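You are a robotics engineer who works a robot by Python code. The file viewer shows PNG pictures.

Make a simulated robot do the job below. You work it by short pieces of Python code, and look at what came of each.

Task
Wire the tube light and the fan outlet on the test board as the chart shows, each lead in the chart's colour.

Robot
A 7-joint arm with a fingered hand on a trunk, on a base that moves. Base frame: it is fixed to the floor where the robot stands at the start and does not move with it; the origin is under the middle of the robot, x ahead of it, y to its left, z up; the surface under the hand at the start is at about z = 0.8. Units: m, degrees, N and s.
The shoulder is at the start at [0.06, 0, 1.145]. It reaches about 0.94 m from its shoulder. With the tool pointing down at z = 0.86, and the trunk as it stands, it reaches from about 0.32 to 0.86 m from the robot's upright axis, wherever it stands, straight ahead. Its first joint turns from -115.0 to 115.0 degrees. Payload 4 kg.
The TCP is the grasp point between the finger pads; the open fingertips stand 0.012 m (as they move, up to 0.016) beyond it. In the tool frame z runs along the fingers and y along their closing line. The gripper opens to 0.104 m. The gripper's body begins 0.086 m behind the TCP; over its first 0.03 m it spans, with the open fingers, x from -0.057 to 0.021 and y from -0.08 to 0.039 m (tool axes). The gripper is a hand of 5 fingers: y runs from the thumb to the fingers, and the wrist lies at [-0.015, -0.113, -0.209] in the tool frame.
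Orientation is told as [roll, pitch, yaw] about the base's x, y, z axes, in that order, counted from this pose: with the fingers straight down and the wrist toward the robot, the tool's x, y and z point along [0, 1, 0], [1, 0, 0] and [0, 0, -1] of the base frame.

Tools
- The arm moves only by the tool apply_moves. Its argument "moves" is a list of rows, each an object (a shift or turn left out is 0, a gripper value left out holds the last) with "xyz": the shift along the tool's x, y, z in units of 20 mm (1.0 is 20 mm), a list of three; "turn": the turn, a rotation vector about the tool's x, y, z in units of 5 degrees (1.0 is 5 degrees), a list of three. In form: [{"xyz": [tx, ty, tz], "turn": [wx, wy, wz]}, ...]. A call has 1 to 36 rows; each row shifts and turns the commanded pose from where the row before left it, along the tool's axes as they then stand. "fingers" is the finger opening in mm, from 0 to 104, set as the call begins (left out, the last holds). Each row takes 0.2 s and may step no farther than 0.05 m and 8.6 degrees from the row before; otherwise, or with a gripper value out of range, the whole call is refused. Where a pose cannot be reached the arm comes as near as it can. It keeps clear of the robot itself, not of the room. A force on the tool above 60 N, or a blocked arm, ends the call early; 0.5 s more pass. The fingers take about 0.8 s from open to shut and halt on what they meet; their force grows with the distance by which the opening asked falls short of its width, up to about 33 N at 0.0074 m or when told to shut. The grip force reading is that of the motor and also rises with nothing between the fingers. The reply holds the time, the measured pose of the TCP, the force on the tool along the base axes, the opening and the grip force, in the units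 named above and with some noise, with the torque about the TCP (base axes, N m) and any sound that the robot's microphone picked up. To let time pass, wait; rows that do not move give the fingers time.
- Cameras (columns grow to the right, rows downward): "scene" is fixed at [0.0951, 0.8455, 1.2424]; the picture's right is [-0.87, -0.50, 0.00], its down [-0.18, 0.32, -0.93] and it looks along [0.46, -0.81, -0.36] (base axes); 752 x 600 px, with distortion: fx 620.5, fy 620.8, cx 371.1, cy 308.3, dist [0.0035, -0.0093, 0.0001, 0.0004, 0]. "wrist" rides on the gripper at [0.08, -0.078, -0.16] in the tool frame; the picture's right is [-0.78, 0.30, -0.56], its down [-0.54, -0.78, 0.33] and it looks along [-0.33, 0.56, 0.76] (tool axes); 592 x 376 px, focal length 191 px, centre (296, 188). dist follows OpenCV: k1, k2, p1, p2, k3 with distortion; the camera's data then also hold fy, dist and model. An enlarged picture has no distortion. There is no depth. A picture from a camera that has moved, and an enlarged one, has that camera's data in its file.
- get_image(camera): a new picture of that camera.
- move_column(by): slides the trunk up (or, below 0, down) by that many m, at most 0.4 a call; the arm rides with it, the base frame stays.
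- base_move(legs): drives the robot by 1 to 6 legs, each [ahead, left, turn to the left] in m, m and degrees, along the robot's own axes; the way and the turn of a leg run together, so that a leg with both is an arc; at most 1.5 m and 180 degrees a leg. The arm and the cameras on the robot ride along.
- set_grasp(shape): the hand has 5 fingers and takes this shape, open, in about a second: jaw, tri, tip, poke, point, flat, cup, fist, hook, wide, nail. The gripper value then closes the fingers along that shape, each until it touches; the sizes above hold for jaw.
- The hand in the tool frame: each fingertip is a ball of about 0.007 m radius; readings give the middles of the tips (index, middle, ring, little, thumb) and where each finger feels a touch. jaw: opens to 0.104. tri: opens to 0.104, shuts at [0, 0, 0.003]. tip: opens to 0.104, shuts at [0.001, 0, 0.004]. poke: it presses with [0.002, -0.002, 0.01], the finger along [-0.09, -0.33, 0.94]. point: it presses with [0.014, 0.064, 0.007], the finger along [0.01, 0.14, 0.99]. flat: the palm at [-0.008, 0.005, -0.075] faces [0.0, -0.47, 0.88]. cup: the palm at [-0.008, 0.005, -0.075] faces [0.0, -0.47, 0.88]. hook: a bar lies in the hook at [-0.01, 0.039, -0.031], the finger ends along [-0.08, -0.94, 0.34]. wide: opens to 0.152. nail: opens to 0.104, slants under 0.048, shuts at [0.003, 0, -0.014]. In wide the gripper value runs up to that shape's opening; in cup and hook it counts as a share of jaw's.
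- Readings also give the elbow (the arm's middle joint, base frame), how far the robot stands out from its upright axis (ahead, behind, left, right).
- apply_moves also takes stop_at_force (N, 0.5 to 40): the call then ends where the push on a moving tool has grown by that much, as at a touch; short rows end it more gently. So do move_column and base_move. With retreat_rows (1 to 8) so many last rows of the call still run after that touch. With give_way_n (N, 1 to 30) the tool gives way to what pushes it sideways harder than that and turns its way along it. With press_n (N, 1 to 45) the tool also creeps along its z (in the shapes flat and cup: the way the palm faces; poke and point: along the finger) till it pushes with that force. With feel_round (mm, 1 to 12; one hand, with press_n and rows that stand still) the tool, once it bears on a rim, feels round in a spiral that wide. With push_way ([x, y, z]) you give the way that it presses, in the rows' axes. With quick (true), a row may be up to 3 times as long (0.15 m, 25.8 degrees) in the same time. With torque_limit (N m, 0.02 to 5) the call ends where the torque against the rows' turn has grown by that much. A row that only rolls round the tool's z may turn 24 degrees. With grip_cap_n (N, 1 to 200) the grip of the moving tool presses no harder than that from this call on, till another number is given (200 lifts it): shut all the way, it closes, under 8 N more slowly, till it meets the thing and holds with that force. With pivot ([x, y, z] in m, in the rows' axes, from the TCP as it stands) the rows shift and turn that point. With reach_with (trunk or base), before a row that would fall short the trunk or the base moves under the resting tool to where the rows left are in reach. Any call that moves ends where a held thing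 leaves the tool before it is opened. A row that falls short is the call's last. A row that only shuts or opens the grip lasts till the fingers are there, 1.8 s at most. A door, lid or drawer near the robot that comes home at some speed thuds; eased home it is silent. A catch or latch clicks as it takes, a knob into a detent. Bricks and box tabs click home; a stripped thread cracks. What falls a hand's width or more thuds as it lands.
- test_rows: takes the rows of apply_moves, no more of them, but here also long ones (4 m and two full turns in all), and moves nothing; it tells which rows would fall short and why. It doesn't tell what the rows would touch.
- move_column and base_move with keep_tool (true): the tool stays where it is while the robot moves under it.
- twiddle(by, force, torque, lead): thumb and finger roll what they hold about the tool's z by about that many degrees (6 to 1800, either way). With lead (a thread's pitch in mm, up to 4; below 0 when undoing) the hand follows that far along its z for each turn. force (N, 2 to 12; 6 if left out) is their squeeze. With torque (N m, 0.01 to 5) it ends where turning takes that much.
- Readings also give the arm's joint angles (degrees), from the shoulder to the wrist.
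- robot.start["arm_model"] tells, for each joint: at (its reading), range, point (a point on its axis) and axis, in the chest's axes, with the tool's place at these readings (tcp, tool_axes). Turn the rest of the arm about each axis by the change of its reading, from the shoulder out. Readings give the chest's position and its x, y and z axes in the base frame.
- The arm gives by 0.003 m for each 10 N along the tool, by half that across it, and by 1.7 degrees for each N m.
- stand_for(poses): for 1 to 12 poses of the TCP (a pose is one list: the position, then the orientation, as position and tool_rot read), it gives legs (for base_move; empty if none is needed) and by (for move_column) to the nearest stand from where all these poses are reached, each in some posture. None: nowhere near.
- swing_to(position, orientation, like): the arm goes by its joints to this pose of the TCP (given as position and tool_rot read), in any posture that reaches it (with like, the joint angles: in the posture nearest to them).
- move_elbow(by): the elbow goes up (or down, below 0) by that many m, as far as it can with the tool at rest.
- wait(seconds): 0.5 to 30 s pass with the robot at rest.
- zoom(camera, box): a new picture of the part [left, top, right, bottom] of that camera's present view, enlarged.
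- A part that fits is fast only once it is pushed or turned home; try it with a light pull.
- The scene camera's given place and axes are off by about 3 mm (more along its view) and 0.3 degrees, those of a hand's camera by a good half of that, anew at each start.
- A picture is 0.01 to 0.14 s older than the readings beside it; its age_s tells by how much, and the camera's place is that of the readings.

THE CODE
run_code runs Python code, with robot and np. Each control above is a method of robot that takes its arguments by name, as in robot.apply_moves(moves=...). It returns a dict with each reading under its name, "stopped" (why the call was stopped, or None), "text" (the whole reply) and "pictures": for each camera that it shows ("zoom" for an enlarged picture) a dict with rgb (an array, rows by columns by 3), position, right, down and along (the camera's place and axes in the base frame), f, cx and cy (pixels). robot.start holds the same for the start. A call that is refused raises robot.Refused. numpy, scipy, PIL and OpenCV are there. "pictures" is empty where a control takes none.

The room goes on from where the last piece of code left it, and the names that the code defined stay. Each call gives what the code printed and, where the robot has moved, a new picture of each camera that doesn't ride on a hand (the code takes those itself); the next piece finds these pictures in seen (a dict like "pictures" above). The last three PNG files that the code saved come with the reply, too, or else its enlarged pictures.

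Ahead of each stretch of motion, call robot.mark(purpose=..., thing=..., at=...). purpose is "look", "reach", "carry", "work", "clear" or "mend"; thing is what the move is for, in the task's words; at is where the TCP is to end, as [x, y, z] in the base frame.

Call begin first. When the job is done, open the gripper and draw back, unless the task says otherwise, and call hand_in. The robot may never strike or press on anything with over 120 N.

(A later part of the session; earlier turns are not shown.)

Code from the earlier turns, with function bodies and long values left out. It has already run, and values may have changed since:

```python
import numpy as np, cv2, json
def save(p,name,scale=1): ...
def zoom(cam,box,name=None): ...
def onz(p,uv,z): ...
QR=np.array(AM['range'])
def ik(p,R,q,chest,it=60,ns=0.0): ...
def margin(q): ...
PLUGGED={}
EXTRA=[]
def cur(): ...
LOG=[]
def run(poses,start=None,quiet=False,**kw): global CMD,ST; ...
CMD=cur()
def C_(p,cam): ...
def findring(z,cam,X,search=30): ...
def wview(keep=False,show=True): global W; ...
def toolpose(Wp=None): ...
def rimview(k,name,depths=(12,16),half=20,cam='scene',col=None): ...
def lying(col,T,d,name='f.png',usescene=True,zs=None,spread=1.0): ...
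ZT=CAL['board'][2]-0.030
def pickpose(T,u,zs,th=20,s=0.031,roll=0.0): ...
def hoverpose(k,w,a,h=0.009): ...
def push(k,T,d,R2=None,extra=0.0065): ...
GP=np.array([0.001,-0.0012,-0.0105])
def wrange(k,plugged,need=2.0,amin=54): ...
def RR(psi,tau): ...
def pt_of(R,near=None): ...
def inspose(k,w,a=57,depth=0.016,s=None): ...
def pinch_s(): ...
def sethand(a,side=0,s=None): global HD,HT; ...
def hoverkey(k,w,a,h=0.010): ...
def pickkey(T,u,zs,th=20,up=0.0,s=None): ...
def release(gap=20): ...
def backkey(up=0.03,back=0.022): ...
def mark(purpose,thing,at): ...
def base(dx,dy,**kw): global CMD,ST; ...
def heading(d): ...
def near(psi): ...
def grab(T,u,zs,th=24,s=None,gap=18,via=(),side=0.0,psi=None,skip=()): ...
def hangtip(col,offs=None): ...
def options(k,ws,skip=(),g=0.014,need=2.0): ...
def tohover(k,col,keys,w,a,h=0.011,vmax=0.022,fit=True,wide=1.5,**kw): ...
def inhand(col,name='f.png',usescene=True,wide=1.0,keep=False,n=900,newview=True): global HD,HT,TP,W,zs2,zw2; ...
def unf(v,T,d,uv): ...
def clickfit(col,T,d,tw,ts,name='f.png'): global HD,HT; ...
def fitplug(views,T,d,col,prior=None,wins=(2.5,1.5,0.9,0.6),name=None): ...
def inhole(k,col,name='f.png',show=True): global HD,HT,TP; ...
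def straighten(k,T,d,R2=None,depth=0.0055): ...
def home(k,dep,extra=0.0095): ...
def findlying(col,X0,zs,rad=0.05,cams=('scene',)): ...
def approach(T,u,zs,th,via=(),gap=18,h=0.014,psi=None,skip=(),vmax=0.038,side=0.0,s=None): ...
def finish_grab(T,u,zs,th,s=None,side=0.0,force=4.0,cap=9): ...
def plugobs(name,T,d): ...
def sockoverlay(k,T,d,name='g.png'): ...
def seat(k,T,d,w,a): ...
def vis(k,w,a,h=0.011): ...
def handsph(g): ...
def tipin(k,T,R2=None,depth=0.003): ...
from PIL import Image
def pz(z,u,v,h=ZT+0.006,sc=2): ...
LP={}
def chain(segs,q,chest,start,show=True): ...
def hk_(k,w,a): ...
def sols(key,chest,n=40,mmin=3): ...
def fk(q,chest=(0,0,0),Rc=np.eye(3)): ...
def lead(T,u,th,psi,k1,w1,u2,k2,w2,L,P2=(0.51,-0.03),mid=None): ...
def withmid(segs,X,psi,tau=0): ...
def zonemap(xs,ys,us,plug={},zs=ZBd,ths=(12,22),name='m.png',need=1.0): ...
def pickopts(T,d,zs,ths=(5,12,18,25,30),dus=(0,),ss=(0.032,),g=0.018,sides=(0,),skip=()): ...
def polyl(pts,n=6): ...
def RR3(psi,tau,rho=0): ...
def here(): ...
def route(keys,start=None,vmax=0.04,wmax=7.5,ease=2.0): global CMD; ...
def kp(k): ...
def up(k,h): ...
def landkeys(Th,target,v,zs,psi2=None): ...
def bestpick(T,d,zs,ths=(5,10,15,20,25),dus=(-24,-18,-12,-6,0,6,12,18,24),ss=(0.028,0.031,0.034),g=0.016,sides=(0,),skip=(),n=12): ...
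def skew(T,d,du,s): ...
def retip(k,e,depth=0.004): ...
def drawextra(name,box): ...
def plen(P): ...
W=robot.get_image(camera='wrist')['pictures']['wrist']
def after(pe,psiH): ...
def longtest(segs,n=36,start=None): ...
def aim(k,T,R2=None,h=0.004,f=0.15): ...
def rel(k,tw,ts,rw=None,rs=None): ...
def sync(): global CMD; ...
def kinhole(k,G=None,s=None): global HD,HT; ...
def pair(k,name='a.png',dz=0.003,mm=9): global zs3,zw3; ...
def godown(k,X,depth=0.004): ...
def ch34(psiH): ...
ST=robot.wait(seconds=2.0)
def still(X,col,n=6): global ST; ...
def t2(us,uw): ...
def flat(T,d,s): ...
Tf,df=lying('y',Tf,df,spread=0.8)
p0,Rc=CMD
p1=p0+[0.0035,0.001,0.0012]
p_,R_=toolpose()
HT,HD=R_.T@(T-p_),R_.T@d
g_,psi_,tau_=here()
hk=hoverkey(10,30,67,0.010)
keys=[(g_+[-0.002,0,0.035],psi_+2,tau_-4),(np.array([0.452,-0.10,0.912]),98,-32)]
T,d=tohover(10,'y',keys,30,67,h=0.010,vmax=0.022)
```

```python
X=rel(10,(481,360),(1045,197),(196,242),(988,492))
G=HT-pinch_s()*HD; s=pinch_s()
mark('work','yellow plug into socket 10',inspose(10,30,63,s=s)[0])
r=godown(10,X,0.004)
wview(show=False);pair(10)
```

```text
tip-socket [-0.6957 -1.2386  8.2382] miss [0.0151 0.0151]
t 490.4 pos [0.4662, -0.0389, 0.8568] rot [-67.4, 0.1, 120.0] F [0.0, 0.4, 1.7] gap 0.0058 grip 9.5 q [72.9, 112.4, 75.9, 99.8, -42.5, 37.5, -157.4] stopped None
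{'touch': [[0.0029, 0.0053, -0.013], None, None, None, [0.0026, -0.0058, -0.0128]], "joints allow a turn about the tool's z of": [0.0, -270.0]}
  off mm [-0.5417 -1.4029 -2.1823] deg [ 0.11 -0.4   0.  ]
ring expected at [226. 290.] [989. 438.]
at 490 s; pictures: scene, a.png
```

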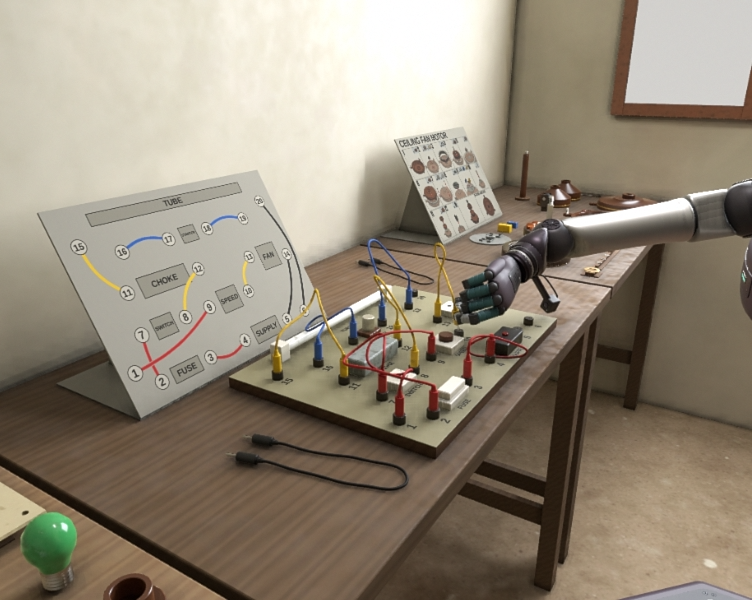

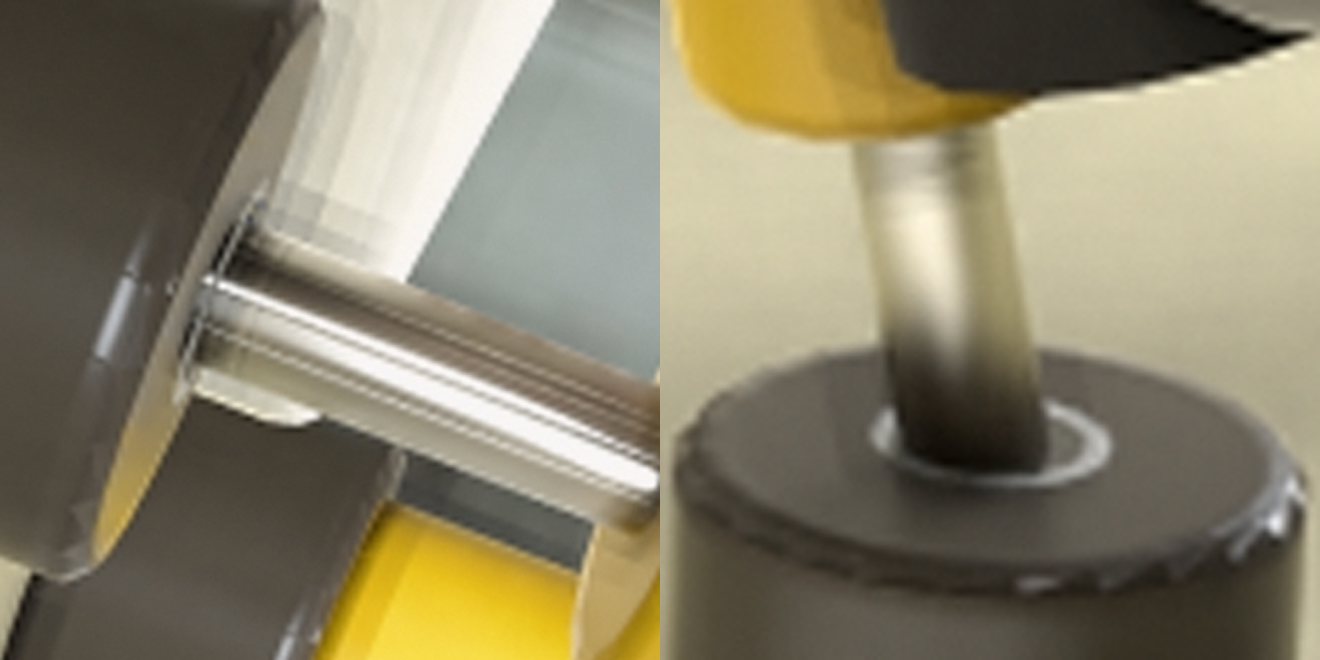

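```python
sync();T,d=kinhole(10,G,s)
ok=seat(10,T,d,30,63)
if ok: PLUGGED[10]=1
wview(show=False)
z=zoom('scene',[400,220,560,360]);save(z,'z1.png')
z2=zoom('scene',[345,240,445,310]);save(z2,'z2.png')
Image.fromarray(W['rgb']).resize((1184,752),Image.BICUBIC).save('w.png')
```

```text
depth 3.8 lean [-0.121 -0.191] a 79.0 side -5.9
t 493.2 pos [0.4629, -0.0452, 0.8426] rot [-63.6, -0.3, 119.9] F [-0.3, 0.7, 11.4] gap 0.0043 grip 27.5 q [72.3, 110.7, 74.3, 98.8, -42.3, 37.9, -155.1] stopped None
{'touch': [[0.0028, 0.005, -0.0109], None, None, None, [0.001, -0.0044, -0.0113]], "joints allow a turn about the tool's z of": [0.0, -270.0], 'heard': 'snap'}
SNAP clear [(6.2, 'board', 'cam')]
at 493 s; pictures: scene, z1.png, z2.png, w.png
```

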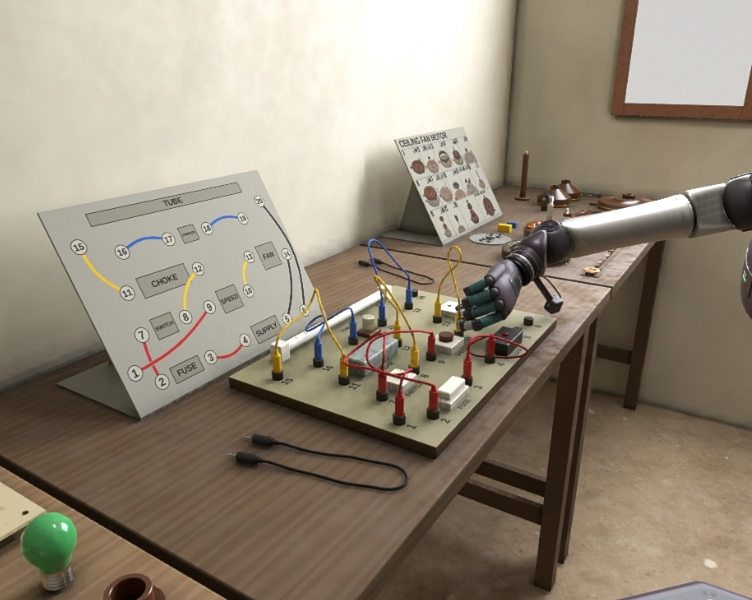

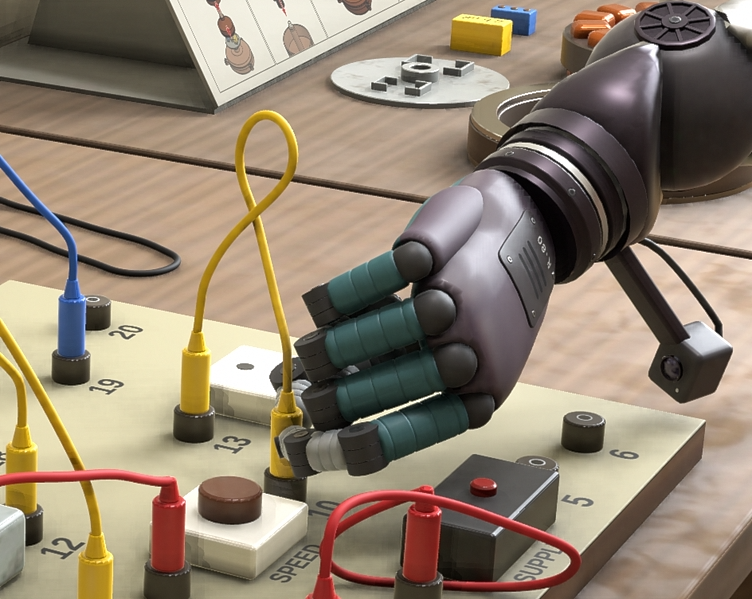

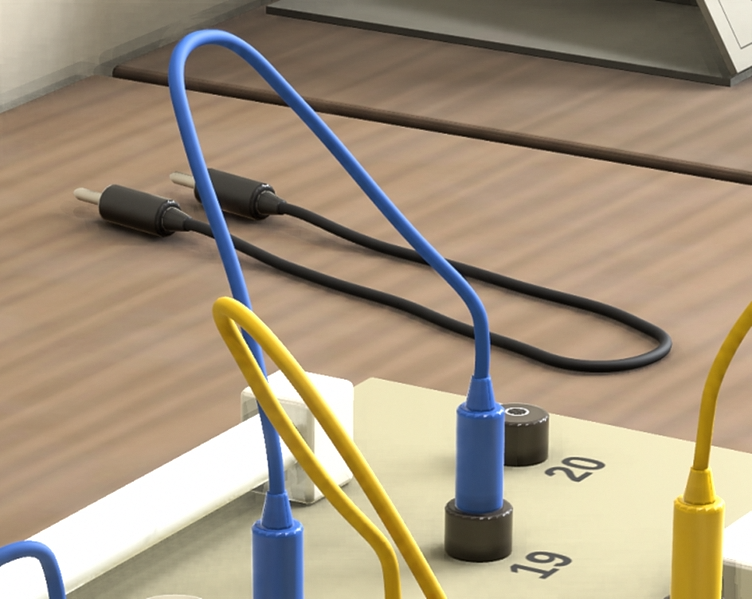

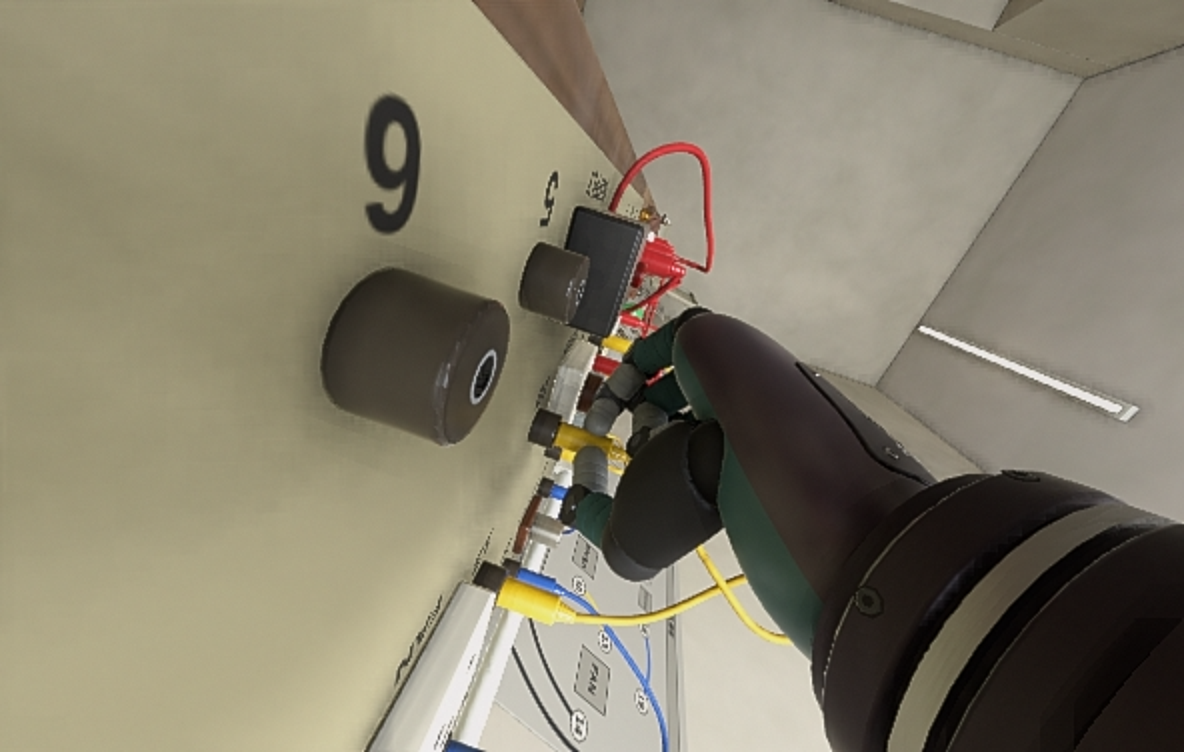

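```python
c2=C_(z2,'scene')
KR={}
for nm,t_,r_ in(('kRl',(75,193),(172,220)),('kRr',(171,177),(268,200))):
    T0=onz(c2,t_,ZT+0.006);R0=onz(c2,r_,ZT+0.006);KR[nm]=lying('k',T0,T0-R0,usescene='only',zs=ZT,spread=0.6,name=nm+'.png')
cordR=np.array([onz(c2,p_,ZT+0.002) for p_ in[(190,225),(240,255),(310,278),(400,304),(480,336),(560,362),(620,367),(660,355),(665,335),(630,315),(560,297),(470,273),(400,250),(340,230),(285,208)]])
print(cordR.round(3),np.linalg.norm(np.diff(cordR,axis=0),axis=1).sum())
for l in LOG[-42:]:
    print(round(l['time'],0) if 'time' in l else '',np.round(l['position'],3),np.round(l['tool_rot']),np.round(l['joint angles']),np.round(l['chest position'],2))
```

```text
scores [np.float64(15.9), np.float64(15.8), np.float64(15.8), np.float64(15.8), np.float64(15.8)]
tip [ 0.8509 -0.368   0.8066] u 346.8 slope 0.6 at30 [ 0.8217 -0.3612  0.8062]
scores [np.float64(20.6), np.float64(19.6), np.float64(19.6), np.float64(18.5), np.float64(16.6)]
tip [ 0.8338 -0.3991  0.8062] u 345.8 slope -0.0 at30 [ 0.8047 -0.3917  0.8062]
[[ 0.808 -0.368  0.802]
 [ 0.779 -0.349  0.802]
 [ 0.749 -0.339  0.802]
 [ 0.714 -0.331  0.802]
 [ 0.68  -0.316  0.802]
 [ 0.649 -0.306  0.802]
 [ 0.632 -0.311  0.802]
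 [ 0.627 -0.326  0.802]
 [ 0.633 -0.343  0.802]
 [ 0.65  -0.355  0.802]
 [ 0.675 -0.36   0.802]
 [ 0.709 -0.368  0.802]
 [ 0.739 -0.378  0.802]
 [ 0.765 -0.387  0.802]
 [ 0.791 -0.399  0.802]] 0.3931032154181122
 [0.457 0.06  0.841] [-59.   0. 168.] [  25.   65.   20.  114. -144.  -56.  -52.] [ 0.14 -0.1   1.14]
 [ 0.609 -0.42   0.81 ] [15. -0. 73.] [  39.   80.  -16.   46. -139.  -90.   53.] [ 0.14 -0.1   1.14]
 [ 0.611 -0.423  0.792] [15. -0. 71.] [  40.   82.  -16.   44. -138.  -89.   54.] [ 0.14 -0.1   1.14]
 [ 0.611 -0.423  0.792] [15. -0. 71.] [  40.   82.  -16.   44. -138.  -89.   54.] [ 0.14 -0.1   1.14]
 [ 0.597 -0.188  1.143] [-36.  -0.  80.] [  29.    4.   -5.  116. -121.  -61.   23.] [ 0.14 -0.1   1.14]
 [ 0.372 -0.189  1.142] [-36.  -0.  80.] [  29.    4.   -5.  116. -121.  -61.   24.] [-0.09 -0.1   1.14]
 [0.387 0.084 0.87 ] [-67.  -0.  27.] [-46.  62.   7. 107.  76. -75. -89.] [-0.09 -0.1   1.14]
 [0.387 0.08  0.858] [-67.   0.  27.] [-46.  64.   7. 106.  76. -75. -87.] [-0.09 -0.1   1.14]
 [0.382 0.09  0.859] [-68.   0.  27.] [-48.  65.   7. 105.  77. -76. -89.] [-0.09 -0.1   1.14]
 [0.384 0.093 0.844] [-68.  -0.  27.] [-48.  67.   7. 103.  77. -77. -88.] [-0.09 -0.1   1.14]
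 [0.384 0.092 0.842] [-68.  -0.  27.] [-48.  68.   7. 103.  77. -77. -87.] [-0.09 -0.1   1.14]
 [0.385 0.093 0.842] [-68.   0.  27.] [-48.  68.   7. 103.  77. -76. -88.] [-0.09 -0.1   1.14]
 [ 0.441 -0.164  0.831] [ 12.  -0. 160.] [  30.   87.   62.   59.  -54.  103. -134.] [-0.09 -0.1   1.14]
 [ 0.44  -0.166  0.81 ] [ 12.  -0. 160.] [  30.   88.   61.   58.  -54.  101. -134.] [-0.09 -0.1   1.14]
 [ 0.44  -0.164  0.81 ] [ 12.   0. 160.] [  31.   88.   61.   59.  -55.  100. -134.] [-0.09 -0.1   1.14]
 [0.374 0.031 0.862] [-61.  -0. 173.] [  50.  107.   82.   83.  -39.   84. -170.] [-0.09 -0.1   1.14]
 [0.374 0.03  0.852] [-61.  -0. 173.] [  50.  108.   81.   82.  -39.   84. -171.] [-0.09 -0.1   1.14]
 [0.375 0.02  0.848] [-57.   0. 173.] [  50.  106.   80.   83.  -40.   84. -169.] [-0.09 -0.1   1.14]
 [0.374 0.02  0.835] [-57.   0. 173.] [  50.  107.   79.   82.  -41.   84. -170.] [-0.09 -0.1   1.14]
 [0.373 0.02  0.835] [-57.   0. 173.] [  50.  107.   79.   82.  -41.   84. -170.] [-0.09 -0.1   1.14]
 [ 0.386 -0.027  0.901] [-38.   0. 159.] [  54.   91.   80.   92.  -40.   78. -146.] [-0.09 -0.1   1.14]
 [ 0.762 -0.253  0.812] [ 24.   0. -53.] [  7.  85. -12.  35.  -7.  18.  63.] [-0.09 -0.1   1.14]
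 [ 0.762 -0.256  0.794] [ 24.   0. -54.] [  7.  88. -14.  32.  -6.  19.  65.] [-0.09 -0.1   1.14]
 [ 0.762 -0.256  0.794] [ 24.   0. -54.] [  7.  88. -14.  32.  -6.  19.  65.] [-0.09 -0.1   1.14]
 [ 0.67  -0.319  1.067] [-24.  -0. -38.] [  3.  63. -18.  34. -23.  61.  30.] [-0.09 -0.1   1.14]
 [ 0.335 -0.089  1.083] [-44. -28.  85.] [ 36.  15.   1. 136. -92. -76. -10.] [-0.09 -0.1   1.14]
 [ 0.441 -0.121  0.94 ] [-54. -10.  58.] [ 17.  42.   7. 133. -26. -63. -61.] [-0.09 -0.1   1.14]
 [ 0.523 -0.102  0.873] [-67.  -0.  44.] [ -4.  61.   6. 113.  15. -67. -82.] [-0.09 -0.1   1.14]
 [ 0.525 -0.102  0.862] [-67.  -0.  44.] [ -4.  63.   5. 112.  15. -68. -82.] [-0.09 -0.1   1.14]
 [ 0.518 -0.103  0.858] [-64.  -0.  44.] [ -3.  62.   6. 113.  14. -66. -80.] [-0.09 -0.1   1.14]
 [ 0.519 -0.102  0.845] [-64.  -1.  44.] [ -3.  64.   6. 112.  14. -67. -80.] [-0.09 -0.1   1.14]
 [ 0.519 -0.104  0.846] [-64.  -0.  44.] [ -2.  64.   6. 112.  13. -67. -80.] [-0.09 -0.1   1.14]
 [ 0.447 -0.126  0.833] [-0.  0. 77.] [ 60.  87.  70.  90. -52.  48. -66.] [-0.09 -0.1   1.14]
 [ 0.447 -0.126  0.811] [-0. -0. 78.] [ 59.  90.  69.  89. -52.  48. -68.] [-0.09 -0.1   1.14]
 [ 0.447 -0.125  0.81 ] [-0. -0. 78.] [ 58.  90.  69.  89. -52.  48. -68.] [-0.09 -0.1   1.14]
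 [ 0.448 -0.127  0.815] [-0. -0. 78.] [ 59.  89.  70.  89. -52.  49. -68.] [-0.09 -0.1   1.14]
 [ 0.452 -0.126  0.817] [-0. -0. 78.] [ 58.  89.  70.  88. -52.  49. -68.] [-0.09 -0.1   1.14]
 [ 0.452 -0.126  0.817] [-0. -0. 78.] [ 58.  89.  70.  88. -52.  49. -68.] [-0.09 -0.1   1.14]
 [ 0.466 -0.041  0.871] [-67.  -0. 120.] [  74.  114.   78.  101.  -46.   39. -153.] [-0.09 -0.1   1.14]
 [ 0.466 -0.039  0.857] [-67.   0. 120.] [  73.  112.   76.  100.  -42.   38. -157.] [-0.09 -0.1   1.14]
 [ 0.462 -0.045  0.858] [-64.  -0. 120.] [  72.  109.   75.  100.  -42.   38. -154.] [-0.09 -0.1   1.14]
 [ 0.463 -0.045  0.843] [-64.  -0. 120.] [  72.  111.   74.   99.  -42.   38. -155.] [-0.09 -0.1   1.14]
at 493 s; pictures: kRl.png, kRr.png
```

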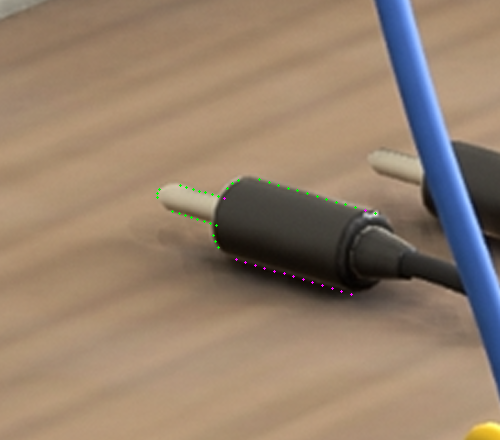

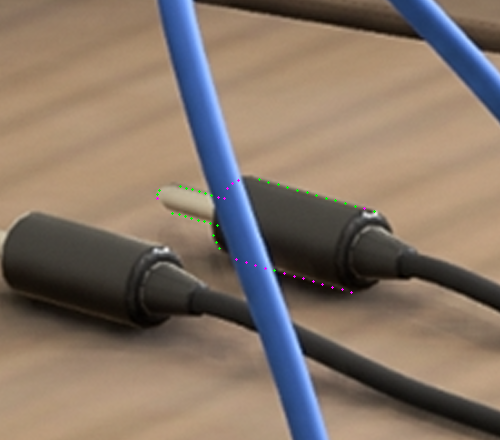

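```python
EXTRA[:]=[e for e in EXTRA if e[0] not in('kRl','kRr')]
for nm in KR: plugobs(nm,*KR[nm])
cz=C_(z,'scene');cw=C_(W,'wrist')
print('yellow loop',t2((255,212),(708,570)))
for nm,X,rad in EXTRA: print(nm,np.atleast_2d(X).min(0).round(3),np.atleast_2d(X).max(0).round(3),rad)
print(QR)
sethand(78,0,0.034);pl=list(PLUGGED)
print('14',wrange(14,pl));print('5',wrange(5,pl+[14]));print('20',wrange(20,pl+[14,5]));print('6',wrange(6,pl+[14,5,20]))
z3=zoom('scene',[210,400,420,520]);save(z3,'z3.png')
print(LP.keys())
```

```text
yellow loop (array([ 0.4804, -0.0722,  0.9198]), array([5.6, 5.6]))
kL0 [0.537 0.338 0.806] [0.559 0.343 0.806] 0.0065
kL1 [0.529 0.377 0.806] [0.551 0.382 0.806] 0.0065
yarch [0.54 0.15 0.88] [0.62 0.2  0.94] 0.004
ring [ 0.401 -0.685  0.815] [ 0.52  -0.565  0.815] 0.022
barch [ 0.584 -0.126  0.87 ] [ 0.613 -0.031  0.952] 0.004
r72 [0.382 0.194 0.862] [0.505 0.24  0.92 ] 0.003
y128 [0.458 0.032 0.865] [0.525 0.118 0.945] 0.003
r19 [0.413 0.049 0.866] [0.456 0.25  0.915] 0.003
button [ 0.366 -0.029  0.846] [ 0.366 -0.029  0.846] 0.0065
r34 [0.315 0.    0.824] [0.41  0.098 0.885] 0.003
holder [ 0.652 -0.2    0.835] [ 0.652 -0.2    0.835] 0.022
kRl [ 0.81  -0.364  0.806] [ 0.832 -0.358  0.806] 0.0065
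kRr [ 0.793 -0.394  0.806] [ 0.815 -0.389  0.806] 0.0065
[[-112.  112.]
 [ -18.  155.]
 [-147.  147.]
 [   2.  152.]
 [-164.  164.]
 [-115.  115.]
 [-172.  172.]]
14 -130:58 -120:58 -110:58 -100:54 -90:54 -80:54 -70:54 -60:62 -50:66 -40:70 -30:70 -20:70 -10:66 0:66 10:66 20:66 30:66 40:66 50:66 60:66 70:66 80:66 90:66 100:66 110:66 120:66
5 -100:58 -90:66 -80:66 -70:66 50:66 60:66 70:66 80:66 90:66 100:66 110:62 120:62
20 10:66 20:66 30:66 40:66
6 0:70 10:70 20:70 30:70 40:70 50:66 60:66 70:66 80:66 90:66 100:66 110:66 120:66
dict_keys(['yR2n', 'yR2f', 'kRl', 'kRr', 'rRfn', 'rRff', 'rRnf', 'rRnn', 'yR1f', 'yR1n'])
at 493 s; pictures: z3.png
```

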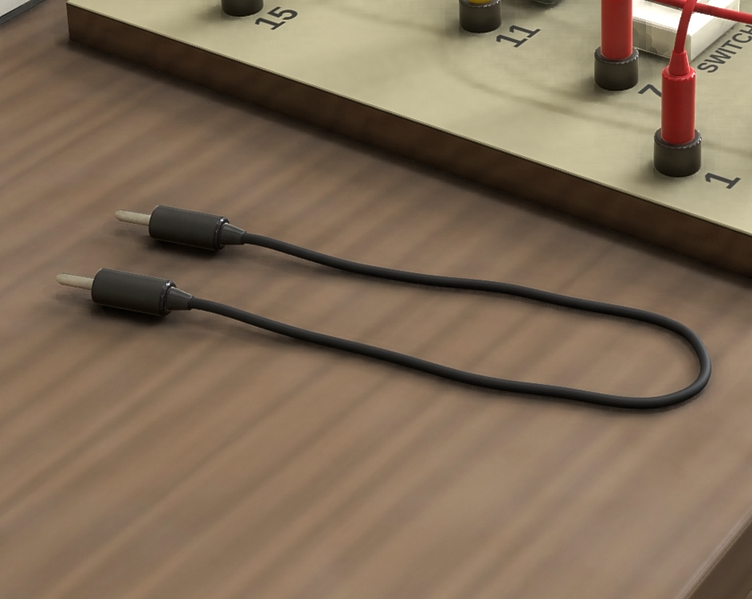

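```python
c3=C_(z3,'scene');KL={}
for nm,t_,r_ in(('kL0',(115,215),(224,233)),('kL1',(56,279),(170,298))):
    T0=onz(c3,t_,ZT+0.006);R0=onz(c3,r_,ZT+0.006);KL[nm]=lying('k',T0,T0-R0,usescene='only',zs=ZT,spread=0.5,name=nm+'.png')
cordL=np.array([onz(c3,p_,ZT+0.002) for p_ in[(245,238),(300,252),(360,270),(440,281),(520,291),(590,305),(660,320),(695,345),(704,375),(680,397),(630,402),(550,393),(470,379),(390,355),(300,334),(240,315),(192,303)]])
print(np.linalg.norm(np.diff(cordL,axis=0),axis=1).sum(),cordL[:,0].min())
EXTRA.append(('y1310',polyl([(0.510,-0.093,0.875),(0.50,-0.085,0.90),(0.48,-0.08,0.92),(0.465,-0.09,0.945),(0.48,-0.09,0.962),(0.488,-0.085,0.94),(0.47,-0.068,0.915),(0.452,-0.05,0.875)]),0.006))
old=dict(PLUGGED);PLUGGED.update({14:1,5:1});options(20,[0,10,30,40,50,60,70,90]);PLUGGED.clear();PLUGGED.update(old)
for k_,ws in((14,(0,20,30,45,60,90)),(5,(50,60,75,90)),(20,(10,20,30,40)),(6,(20,40,60,90))): print(k_,[(w,)+vis(k_,w,68) for w in ws])
drawextra('d.png',[400,220,560,360])
```

```text
scores [np.float64(25.3), np.float64(25.3), np.float64(25.3), np.float64(25.3), np.float64(25.3)]
tip [0.5783 0.3472 0.8063] u 12.4 slope 0.1 at30 [0.549  0.3408 0.8062]
scores [np.float64(18.8), np.float64(19.2), np.float64(18.8), np.float64(18.8), np.float64(19.2)]
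tip [0.5696 0.3867 0.8062] u 13.0 slope 0.1 at30 [0.5404 0.3799 0.8062]
0.36947196037283025 0.3592367836896178
20 w 0 final a None (0.7, 'P19', 'ipip') tip-in a 59 (3.1, 'P19', 'ipip')
20 w 10 final a 69 (3.1, 'table', 'cam') tip-in a 74 (4.5, 'table', 'cam')
20 w 30 final a 69 (3.1, 'table', 'cam') tip-in a 74 (4.5, 'table', 'cam')
20 w 40 final a 69 (3.1, 'table', 'cam') tip-in a 74 (4.5, 'table', 'cam')
20 w 50 final a None (1.1, 'holder', 'tip') tip-in a 74 (4.5, 'table', 'cam')
20 w 60 final a None (-4.7, 'holder', 'tip') tip-in a None (-4.3, 'holder', 'tip')
20 w 70 final a None (-10.0, 'holder', 'tip') tip-in a None (-4.6, 'holder', 'tip')
20 w 90 final a None (-16.5, 'holder', 'tip') tip-in a None (-0.0, 'holder', 'tip')
14 [(0, np.float64(9.3), 'ipip'), (20, np.float64(9.8), 'idip'), (30, np.float64(10.3), 'idip'), (45, np.float64(14.1), 'idip'), (60, np.float64(17.3), 'itip'), (90, np.float64(20.8), 'itip')]
5 [(50, np.float64(15.9), 'itip'), (60, np.float64(17.0), 'itip'), (75, np.float64(18.9), 'itip'), (90, np.float64(20.8), 'itip')]
20 [(10, np.float64(10.8), 'ipip'), (20, np.float64(10.9), 'idip'), (30, np.float64(10.3), 'idip'), (40, np.float64(11.6), 'idip')]
6 [(20, np.float64(9.1), 'idip'), (40, np.float64(13.7), 'idip'), (60, np.float64(17.4), 'itip'), (90, np.float64(21.2), 'itip')]
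at 493 s; pictures: kL0.png, kL1.png, d.png
```

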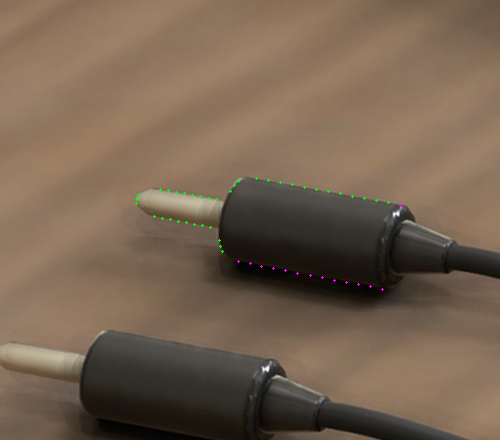

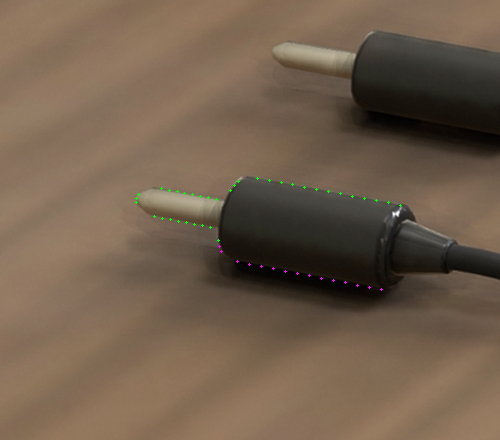

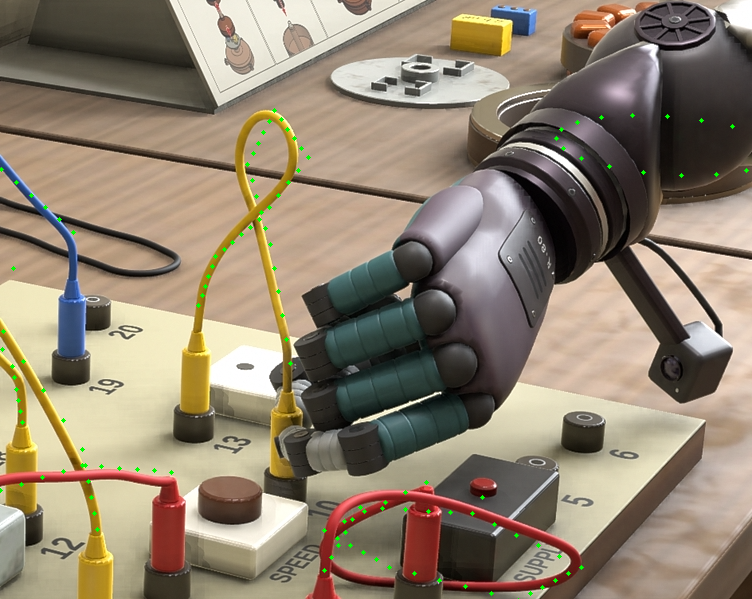

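```python
A_=np.array
def shift(keys,d): return [(k[0]+d,)+tuple(k[1:]) for k in keys]
TL,dL=KL['kL1'];TR,dR=KR['kRl']
def plan(bx,by=-0.10,thL=20,thR=25,w14=20,w5=60,w20=25,w6=50,zc=1.36,tc=-55,show=False):
    ch0=A_(ST['chest position']);D=A_([bx+0.09,by+0.10,0]);ch=ch0+D
    kL=pickkey(TL,heading(dL),ZT,thL,s=0.032);kL=(kL[0],(kL[1]+180)%360-180,kL[2]);kR=pickkey(TR,heading(dR),ZT,thR,s=0.032);kR=(kR[0],(kR[1]+180)%360-180,kR[2])
    s1=[('out',[backkey(0.03,0.024),(A_([0.39,-0.03,0.97]),100,-40),(A_([0.38,0.12,1.0]),20,-10),(kL[0]-D+[0,0,0.09],kL[1],kL[2])])]
    w1,o1,q,st=chain(s1,A_(ST['joint angles']),ch0,CMD,show);st=(st[0]+D,st[1])
    h14=hoverkey(14,w14,67);h5=hoverkey(5,w5,67);h20=hoverkey(20,w20,68);h6=hoverkey(6,w6,68)
    f1=(A_([0.50,-0.42,0.804]),150,15);f2=(A_([0.57,-0.42,0.804]),150,15)
    s2=[('pickL',[kL]),('lift',[up(kL,0.05),(A_([0.49,0.36,1.05]),-65,-10),(A_([0.47,0.30,zc-0.06]),-35,-40)]),
        ('cross',[(A_([0.50,0.08,zc]),5,tc),(A_([0.50,-0.2,zc]),55,tc),(A_([0.45,-0.45,1.22]),95,-50)]),
        ('land',[(A_([0.45,-0.46,1.18]),95,-50),(A_([0.46,-0.40,1.10]),100,-50),up(h14,0.03),h14]),
        ('free',[up(h14,0.06),(A_([0.49,-0.33,0.92]),135,-20),up(f1,0.04),f1]),
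        ('to5',[up(f1,0.05),(A_([0.43,-0.27,1.02]),150,-35),up(h5,0.04),h5]),
        ('toR',[(h5[0]+[-0.01,-0.03,0.04],h5[1],h5[2]),(A_([0.45,-0.32,0.98]),110,-25),(A_([0.65,-0.37,0.95]),0,10),up(kR,0.05),kR]),
        ('liftR',[up(kR,0.05),(A_([0.72,-0.38,1.05]),-50,-10),(A_([0.60,-0.42,1.22]),40,-45),(A_([0.54,-0.46,1.20]),100,-50)]),
        ('to20',[(A_([0.55,-0.40,1.10]),105,-50),up(h20,0.03),h20]),
        ('free2',[up(h20,0.06),(A_([0.58,-0.33,0.92]),135,-20),up(f2,0.04),f2]),
        ('to6',[up(f2,0.05),(A_([0.46,-0.3,0.98]),145,-35),up(h6,0.04),h6])]
    w2,o2,q,st=chain(s2,q,ch,st,show);return min(w1,w2),o1+o2
for bx in(0.03,0.06,0.09,0.12):
    print(bx,plan(bx))
plan(0.07,show=True)
```

```text
0.03 (np.float64(-846.335768021308), ['out m15(j1)', 'pickL m20(j4)', 'lift m0(j6) E199', 'cross m0(j4) E152', 'land m0(j2) E379', 'free m0(j2) E530', 'to5 m0(j1) E503', 'toR m0(j2) E846', 'liftR m0(j1) E826', 'to20 m0(j2) E439', 'free2 m0(j2) E608', 'to6 m0(j1) E583'])
0.06 (np.float64(-811.2836471443583), ['out m14(j1)', 'pickL m27(j6)', 'lift m0(j6) E184', 'cross m0(j4) E147', 'land m0(j2) E373', 'free m0(j2) E499', 'to5 m0(j1) E471', 'toR m0(j2) E811', 'liftR m0(j1) E790', 'to20 m0(j2) E419', 'free2 m0(j2) E574', 'to6 m0(j1) E547'])
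0.09 (np.float64(-777.7393627908076), ['out m12(j1)', 'pickL m26(j1)', 'lift m0(j6) E183', 'cross m0(j4) E163', 'land m0(j2) E372', 'free m0(j2) E470', 'to5 m0(j1) E441', 'toR m0(j2) E778', 'liftR m0(j1) E756', 'to20 m0(j2) E401', 'free2 m0(j2) E541', 'to6 m0(j1) E513'])
0.12 (np.float64(-745.9270501165), ['out m10(j1)', 'pickL m21(j1)', 'lift m0(j6) E198', 'cross m0(j6) E128', 'land m0(j2) E376', 'free m0(j2) E443', 'to5 m0(j1) E412', 'toR m0(j2) E746', 'liftR m0(j1) E724', 'to20 m0(j2) E388', 'free2 m0(j2) E509', 'to6 m0(j1) E481'])
   out 29 err 0.000 margin 13 j1 dq 24 [-83.  96. -89.  42.  52.  89. 127.]
   pickL 3 err 0.000 margin 28 j6 dq 3 [-80. 103. -87.  34.  54.  85. 135.]
   lift 13 err 0.182 margin 0 j6 dq 20 [-53.  68. -59.   2.   0. 115.  40.]
   cross 19 err 0.150 margin 0 j4 dq 42 [ -91.  -18. -147.   78.   40.   96. -172.]
   land 12 err 0.372 margin 0 j2 dq 10 [ -77.  -18. -113.  130.    5.   21. -172.]
   free 15 err 0.489 margin 0 j2 dq 10 [-112.  -18. -136.   98.  -47.   84. -128.]
   to5 15 err 0.461 margin 0 j1 dq 10 [ -80.  -18. -121.  133.   -1.   51. -172.]
   toR 39 err 0.800 margin 0 j2 dq 43 [-112.  -18. -119.  109. -111.  115.  172.]
   liftR 30 err 0.779 margin 0 j1 dq 28 [-104.  -18. -147.   70.   38.   92. -171.]
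   to20 11 err 0.412 margin 0 j2 dq 14 [-101.  -18. -111.  118.    4.   16. -172.]
   free2 15 err 0.562 margin 0 j2 dq 13 [-112.  -18. -130.   93.  -49.   91. -120.]
   to6 14 err 0.536 margin 0 j1 dq 12 [ -69.  -18. -121.  132.   -0.   53. -172.]
at 493 s; pictures: none, as the robot has not moved
```

```python
ch=A_(ST['chest position'])+[0.16,0,0]
kL=pickkey(TL,heading(dL),ZT,20,s=0.032);kR=pickkey(TR,heading(dR),ZT,25,s=0.032)
KS={'kL':kL,'L1.2':(A_([0.49,0.34,1.2]),-60,-20),'L1.2b':(A_([0.49,0.34,1.2]),-10,-35),'L1.35':(A_([0.49,0.25,1.35]),10,-50),'mid':(A_([0.50,0.0,1.36]),40,-55),'mid2':(A_([0.50,-0.25,1.36]),75,-55),'land':(A_([0.45,-0.46,1.18]),95,-50),'h14':hoverkey(14,20,67),'f1':(A_([0.50,-0.42,0.804]),150,15),'h5':hoverkey(5,60,67),'kR':kR,'h20':hoverkey(20,25,68),'h6':hoverkey(6,50,68)}
for nm,k_ in KS.items():
    o=sols(k_,ch,n=40);o.sort(key=lambda q:abs(q[2]))
    print(nm,' | '.join(str(np.round(q).astype(int).tolist()) for q in o[:5]))
```

```text
kL [-63, 86, -2, 34, 144, -81, -21] | [-63, 87, -2, 34, -35, 81, 159] | [-52, 90, 35, 34, 108, -90, -15] | [-74, 91, -40, 34, 5, 78, 147] | [-48, 94, 56, 35, 86, -97, -14]
L1.2 
L1.2b [-67, 52, -6, 37, -43, 107, 53] | [-62, 52, 8, 36, 127, -109, -125] | [-59, 52, 16, 37, -60, 111, 57] | [-75, 54, -33, 36, -23, 103, 47] | [-82, 76, -113, 37, 48, 108, 23]
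L1.35 [-71, 31, -12, 51, 127, -100, -157] | [-53, 32, 24, 52, -73, 108, 28] | [-87, 36, -46, 51, 146, -93, -164] | [-92, 40, -61, 52, -23, 90, 11] | [-95, 58, -102, 52, 16, 89, -7]
mid [64, 35, 136, 106, -85, 86, 10] | [37, 53, 136, 106, -105, 112, 8] | [-105, 61, -139, 106, -117, -61, 92]
mid2 [47, -10, 0, 100, 62, 77, -150] | [73, -11, 21, 100, -114, -81, 28] | [21, -11, -22, 100, 57, 73, -148] | [12, -12, -29, 100, -125, -71, 34] | [-41, 34, -123, 100, -88, -112, 22]
land [57, 33, -17, 78, -123, -107, -9] | [81, 33, 19, 78, -137, -97, 0] | [109, 75, 102, 78, -21, 87, -134]
h14 [48, 61, 1, 113, 71, 73, 111] | [69, 65, 24, 113, 54, 56, 121] | [75, 67, 30, 113, -133, -51, -55] | [9, 74, -41, 113, 98, 111, 107] | [8, 75, -42, 113, -82, -112, -72]
f1 [36, 75, 8, 59, 159, -85, 13] | [40, 76, 17, 59, -28, 87, -163] | [50, 81, 37, 59, 133, -93, 25] | [54, 84, 46, 59, -56, 97, -152] | [10, 85, -48, 59, 32, 88, 166]
h5 [42, 60, 3, 116, 39, 73, 109] | [29, 61, -11, 116, -132, -81, -80] | [14, 66, -27, 116, 57, 92, 92] | [4, 71, -36, 116, -117, -101, -94] | [74, 71, 37, 116, 6, 61, 140]
kR [8, 84, -9, 42, -47, 45, 135] | [20, 86, 25, 42, 96, -56, -38] | [-1, 87, -34, 42, -13, 40, 123] | [-7, 94, -57, 42, -160, -41, -70] | [-7, 94, -58, 42, 21, 41, 109]
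h20 [40, 66, 6, 92, -110, -73, -52] | [20, 68, -20, 92, 89, 92, 124] | [55, 70, 25, 92, 54, 61, 135] | [76, 89, 58, 92, 6, 46, 166] | [86, 124, 92, 92, -55, 62, -153]
h6 [52, 61, 1, 114, 39, 76, 108] | [42, 62, -10, 114, -134, -82, -79] | [69, 64, 20, 114, -156, -68, -58] | [28, 65, -24, 114, 54, 92, 93] | [83, 70, 34, 114, 8, 64, 137]
at 493 s; pictures: none, as the robot has not moved
```

```python
def planP(bx,q0_,thL=20,thR=25,w14=45,w5=65,w20=35,w6=60,zc=1.35,tc=-60,u1=278,u2=265,show=False,duL=8):
    ch=A_([bx,-0.10,ST['chest position'][2]])
    kL=pickkey(*skew(TL,dL,duL,0.032),ZT,thL,s=0.032);kR=pickkey(TR,heading(dR),ZT,thR,s=0.032)
    q,e=ik(*kp(kL),q0_,ch,ns=0);st=kp(kL)
    if show: print('start',np.round(q),e)
    h14=hoverkey(14,w14,67);h5=hoverkey(5,w5,67);h20=hoverkey(20,w20,68);h6=hoverkey(6,w6,68)
    f1=(A_([0.572,-0.43,0.804]),u1-90,15);f2=(A_([0.585,-0.44,0.804]),u2-90,15);L=kL[1]
    n=lambda p:p+360*np.round((L-100-p)/360)
    N=lambda k:(k[0],n(k[1]))+tuple(k[2:])
    s2=[('lift',[up(kL,0.05),(A_([0.50,0.36,1.0]),L-10,-10),(A_([0.47,0.30,1.22]),L-30,-45)]),
        ('cross',[(A_([0.45,0.15,zc]),n(225),tc),(A_([0.46,-0.15,zc]),n(175),tc),(A_([0.53,-0.48,1.22]),n(140),-55)]),
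        ('land',[(A_([0.54,-0.50,1.18]),n(138),-55),(A_([0.52,-0.42,1.10]),n(136),-55),N(up(h14,0.03)),N(h14)]),
        ('free',[N(up(h14,0.06)),(A_([0.53,-0.33,0.92]),n(165),-20),N(up(f1,0.04)),N(f1)]),
        ('to5',[N(up(f1,0.05)),(A_([0.45,-0.27,1.02]),n(170),-40),N(up(h5,0.04)),N(h5)]),
        ('toR',[N((h5[0]+[-0.01,-0.03,0.04],h5[1],h5[2])),(A_([0.45,-0.32,0.98]),n(180),-30),(A_([0.65,-0.37,0.95]),n(225),5),N(up(kR,0.05)),N(kR)]),
        ('liftR',[N(up(kR,0.05)),(A_([0.72,-0.38,1.0]),n(220),-15),(A_([0.60,-0.44,1.22]),n(160),-50),(A_([0.54,-0.50,1.19]),n(130),-55)]),
        ('to20',[(A_([0.55,-0.42,1.10]),n(128),-55),N(up(h20,0.03)),N(h20)]),
        ('free2',[N(up(h20,0.06)),(A_([0.58,-0.33,0.92]),n(150),-20),N(up(f2,0.04)),N(f2)]),
        ('to6',[N(up(f2,0.05)),(A_([0.46,-0.3,0.98]),n(160),-40),N(up(h6,0.04)),N(h6)])]
    w2,o2,q,st=chain(s2,q,ch,st,show);return round(w2),o2
planP(0.10,[-63,87,-2,34,-35,81,159],show=True)
```

```text
start [-66.  80.  -3.  50. -38.  72. 160.] 2.1162781040720814e-06
   lift 12 err 0.307 margin 0 j6 dq 21 [-48.  79.  15.   2.  12. 115. 156.]
   cross 21 err 0.338 margin 0 j4 dq 27 [ 56.  75.  40.   2.  19. 115. 172.]
   land 12 err 0.222 margin 0 j4 dq 41 [ 80.  75.  42. 101.   9.  65. 148.]
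   free 16 err 0.000 margin 0 j7 dq 8 [ 28.  72.   5.  65. -37.  74. 172.]
   to5 16 err 0.000 margin 1 j7 dq 8 [ 62.  64.  22. 118.  16.  65. 124.]
   toR 22 err 0.000 margin 20 j6 dq 7 [ 15.  79.   7.  53. -70.  47. 147.]
   liftR 22 err 0.317 margin 0 j4 dq 20 [ 62.  73.  39.   2.  20. 115. 172.]
   to20 11 err 0.090 margin 0 j6 dq 30 [ 63.  74.  35.  89.  32.  63. 144.]
   free2 16 err 0.000 margin 0 j7 dq 6 [ 26.  78.  -3.  52. -22.  82. 172.]
   to6 15 err 0.000 margin 1 j7 dq 8 [ 65.  63.  15. 113.  18.  73. 119.]
at 493 s; pictures: none, as the robot has not moved
```

```python
print(robot.start['text'][:2500])
print({k:v for k,v in ST.items() if k not in('pictures','text')})
for zz in(1.6,1.8,1.9,2.0,2.1,2.2):
    try: print(zz,robot.stand_for(poses=[[0.3,-0.1,zz,0,-80,0]])['text'][:200])
    except Exception as e: print(zz,e)
```

```text
t: 0.0
position: [0.4646, 0.4768, 1.0618]
tool_rot: [-0.1, 0.0, 0.0]
wrist_force: [-0.1, -0.5, 0.0]
wrist_torque: [-0.01, 0.01, -0.01]
finger_gap: 0.1036
grasp_force: 0.0
shape: jaw
fingertips: [[0.0059, 0.0578, 0.0035], [-0.0105, 0.0595, 0.0033], [-0.0274, 0.0588, -0.0001], [-0.043, 0.057, -0.0194], [0.0002, -0.059, 0.002]]
joint angles: [-84.0, 47.2, -45.3, 74.5, 2.2, 45.2, 54.9]
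elbow: [0.0873, 0.2551, 1.3812]
trunk travel left (down, up): [-0.725, 0.265]
robot x, y, heading: [0.0004, 0.0027, 0.2]
stands out: [0.54, 0.276, 0.521, 0.276]
chest position: [0.0008, 0.0032, 1.1446]
chest axes: [[1.0, 0.0, -0.0008], [0.0, 1.0, -0.0024], [0.0008, 0.0024, 1.0]]
{'stopped': None, 't': 493.2, 'position': [0.4629, -0.0452, 0.8426], 'tool_rot': [-63.6, -0.3, 119.9], 'wrist_force': [-0.3, 0.7, 11.4], 'wrist_torque': [-0.04, 0.13, -0.05], 'finger_gap': 0.0043, 'grasp_force': 27.5, 'shape': 'nail', 'fingertips': [[0.0027, 0.0105, -0.0129], [-0.0086, -0.0023, -0.0592], [-0.025, -0.0043, -0.0656], [-0.0366, -0.0052, -0.071], [0.002, -0.0101, -0.0159]], 'touch': [[0.0028, 0.005, -0.0109], None, None, None, [0.001, -0.0044, -0.0113]], 'joint angles': [72.3, 110.7, 74.3, 98.8, -42.3, 37.9, -155.1], 'elbow': [0.0706, -0.4139, 1.0168], "joints allow a turn about the tool's z of": [0.0, -270.0], 'trunk travel left (down, up)': [-0.722, 0.268], 'robot x, y, heading': [-0.0904, -0.0998, 0.0], 'stands out': [0.566, 0.276, 0.276, 0.391], 'chest position': [-0.0898, -0.1019, 1.1419], 'chest axes': [[1.0, -0.0017, -0.0004], [0.0017, 1.0, 0.0005], [0.0004, -0.0005, 1.0]], 'heard': 'snap'}
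1.6 legs: [[-0.075, -0.075, 0.0]]
by: 0.0
1.8 legs: [[-0.075, 0.075, 0.0]]
by: 0.1
1.9 legs: [[-0.075, 0.075, 0.0]]
by: 0.2
2.0 legs: [[-0.075, 0.0, 0.0]]
by: 0.2
2.1 legs: None
by: None
2.2 legs: None
by: None
at 493 s; pictures: scene
```

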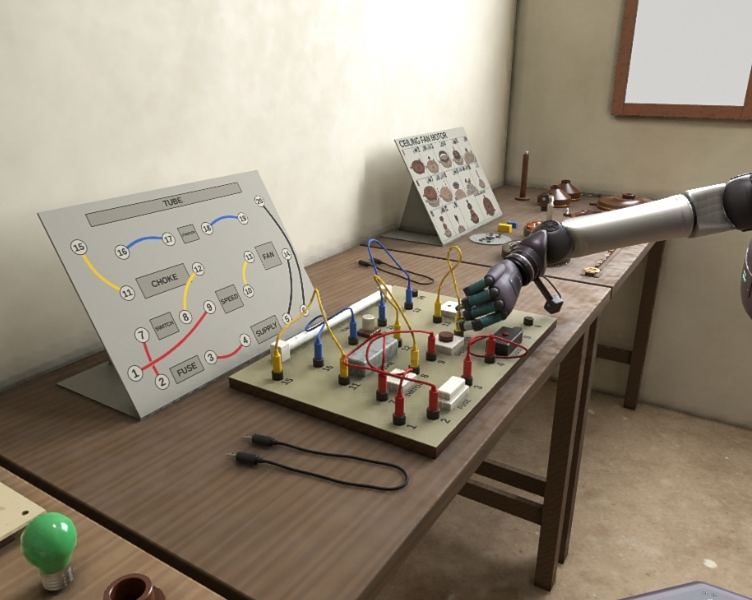

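```python
ch=A_([0.12,-0.10,1.142])
def zmax(xy,psi,tau,rho,qg):
    q=A_(qg,float);best=None
    for zz in np.arange(0.85,1.45,0.02):
        q,e=ik(*kp((A_([xy[0],xy[1],zz]),psi,tau,rho)),q,ch,ns=0.0,it=80)
        if e>1e-3 or margin(q)<5 or q[5]<0:
            if best or zz>1.0: break
            continue
        best=(round(zz,2),np.round(q).astype(int).tolist())
    return best
for xy,qg,psis in(((0.45,0.33),[-65,70,0,60,-20,70,140],(285,265,245)),((0.40,0.12),[-35,60,0,90,10,70,140],(250,225,200)),((0.40,-0.12),[10,60,0,90,30,70,140],(200,175,150)),((0.54,-0.48),[55,70,0,70,40,70,140],(135,110,90))):
    for psi in psis:
        print(xy,psi,[(tau,rho,(zmax(xy,psi,tau,rho,qg) or [None])[0]) for tau in(-10,-35,-60) for rho in(0,-25,25)])
```

```text
(0.45, 0.33) 285 [(-10, 0, np.float64(1.07)), (-10, -25, None), (-10, 25, np.float64(1.23)), (-35, 0, None), (-35, -25, None), (-35, 25, np.float64(1.09)), (-60, 0, None), (-60, -25, None), (-60, 25, None)]
(0.45, 0.33) 265 [(-10, 0, np.float64(1.03)), (-10, -25, None), (-10, 25, np.float64(1.23)), (-35, 0, None), (-35, -25, None), (-35, 25, np.float64(1.13)), (-60, 0, None), (-60, -25, None), (-60, 25, np.float64(0.93))]
(0.45, 0.33) 245 [(-10, 0, None), (-10, -25, None), (-10, 25, np.float64(1.11)), (-35, 0, np.float64(0.95)), (-35, -25, None), (-35, 25, np.float64(1.21)), (-60, 0, None), (-60, -25, None), (-60, 25, np.float64(1.11))]
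(0.4, 0.12) 250 [(-10, 0, np.float64(1.17)), (-10, -25, np.float64(1.03)), (-10, 25, np.float64(1.29)), (-35, 0, np.float64(1.11)), (-35, -25, np.float64(0.95)), (-35, 25, np.float64(1.21)), (-60, 0, np.float64(1.03)), (-60, -25, None), (-60, 25, np.float64(1.13))]
(0.4, 0.12) 225 [(-10, 0, np.float64(0.95)), (-10, -25, None), (-10, 25, np.float64(1.05)), (-35, 0, np.float64(1.13)), (-35, -25, np.float64(0.99)), (-35, 25, np.float64(1.27)), (-60, 0, np.float64(1.09)), (-60, -25, np.float64(0.93)), (-60, 25, np.float64(1.21))]
(0.4, 0.12) 200 [(-10, 0, None), (-10, -25, None), (-10, 25, None), (-35, 0, np.float64(1.11)), (-35, -25, np.float64(1.01)), (-35, 25, np.float64(1.23)), (-60, 0, np.float64(1.19)), (-60, -25, np.float64(1.07)), (-60, 25, np.float64(1.27))]
(0.4, -0.12) 200 [(-10, 0, np.float64(1.17)), (-10, -25, np.float64(1.09)), (-10, 25, np.float64(1.11)), (-35, 0, np.float64(1.13)), (-35, -25, np.float64(1.05)), (-35, 25, np.float64(1.21)), (-60, 0, np.float64(1.07)), (-60, -25, np.float64(0.97)), (-60, 25, np.float64(1.15))]
(0.4, -0.12) 175 [(-10, 0, np.float64(1.03)), (-10, -25, np.float64(1.03)), (-10, 25, np.float64(1.01)), (-35, 0, np.float64(1.15)), (-35, -25, np.float64(1.05)), (-35, 25, np.float64(1.23)), (-60, 0, np.float64(1.11)), (-60, -25, np.float64(1.01)), (-60, 25, np.float64(1.19))]
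(0.4, -0.12) 150 [(-10, 0, np.float64(0.91)), (-10, -25, np.float64(0.85)), (-10, 25, np.float64(0.91)), (-35, 0, np.float64(1.19)), (-35, -25, np.float64(1.09)), (-35, 25, np.float64(1.11)), (-60, 0, np.float64(1.15)), (-60, -25, np.float64(1.07)), (-60, 25, np.float64(1.23))]
(0.54, -0.48) 135 [(-10, 0, np.float64(0.93)), (-10, -25, None), (-10, 25, np.float64(1.23)), (-35, 0, np.float64(0.93)), (-35, -25, None), (-35, 25, np.float64(1.19)), (-60, 0, None), (-60, -25, None), (-60, 25, np.float64(1.11))]
(0.54, -0.48) 110 [(-10, 0, None), (-10, -25, None), (-10, 25, None), (-35, 0, np.float64(0.93)), (-35, -25, None), (-35, 25, np.float64(1.15)), (-60, 0, np.float64(1.13)), (-60, -25, None), (-60, 25, np.float64(1.31))]
(0.54, -0.48) 90 [(-10, 0, None), (-10, -25, None), (-10, 25, None), (-35, 0, None), (-35, -25, None), (-35, 25, np.float64(0.99)), (-60, 0, np.float64(1.13)), (-60, -25, np.float64(0.91)), (-60, 25, np.float64(1.25))]
at 493 s; pictures: none, as the robot has not moved
```

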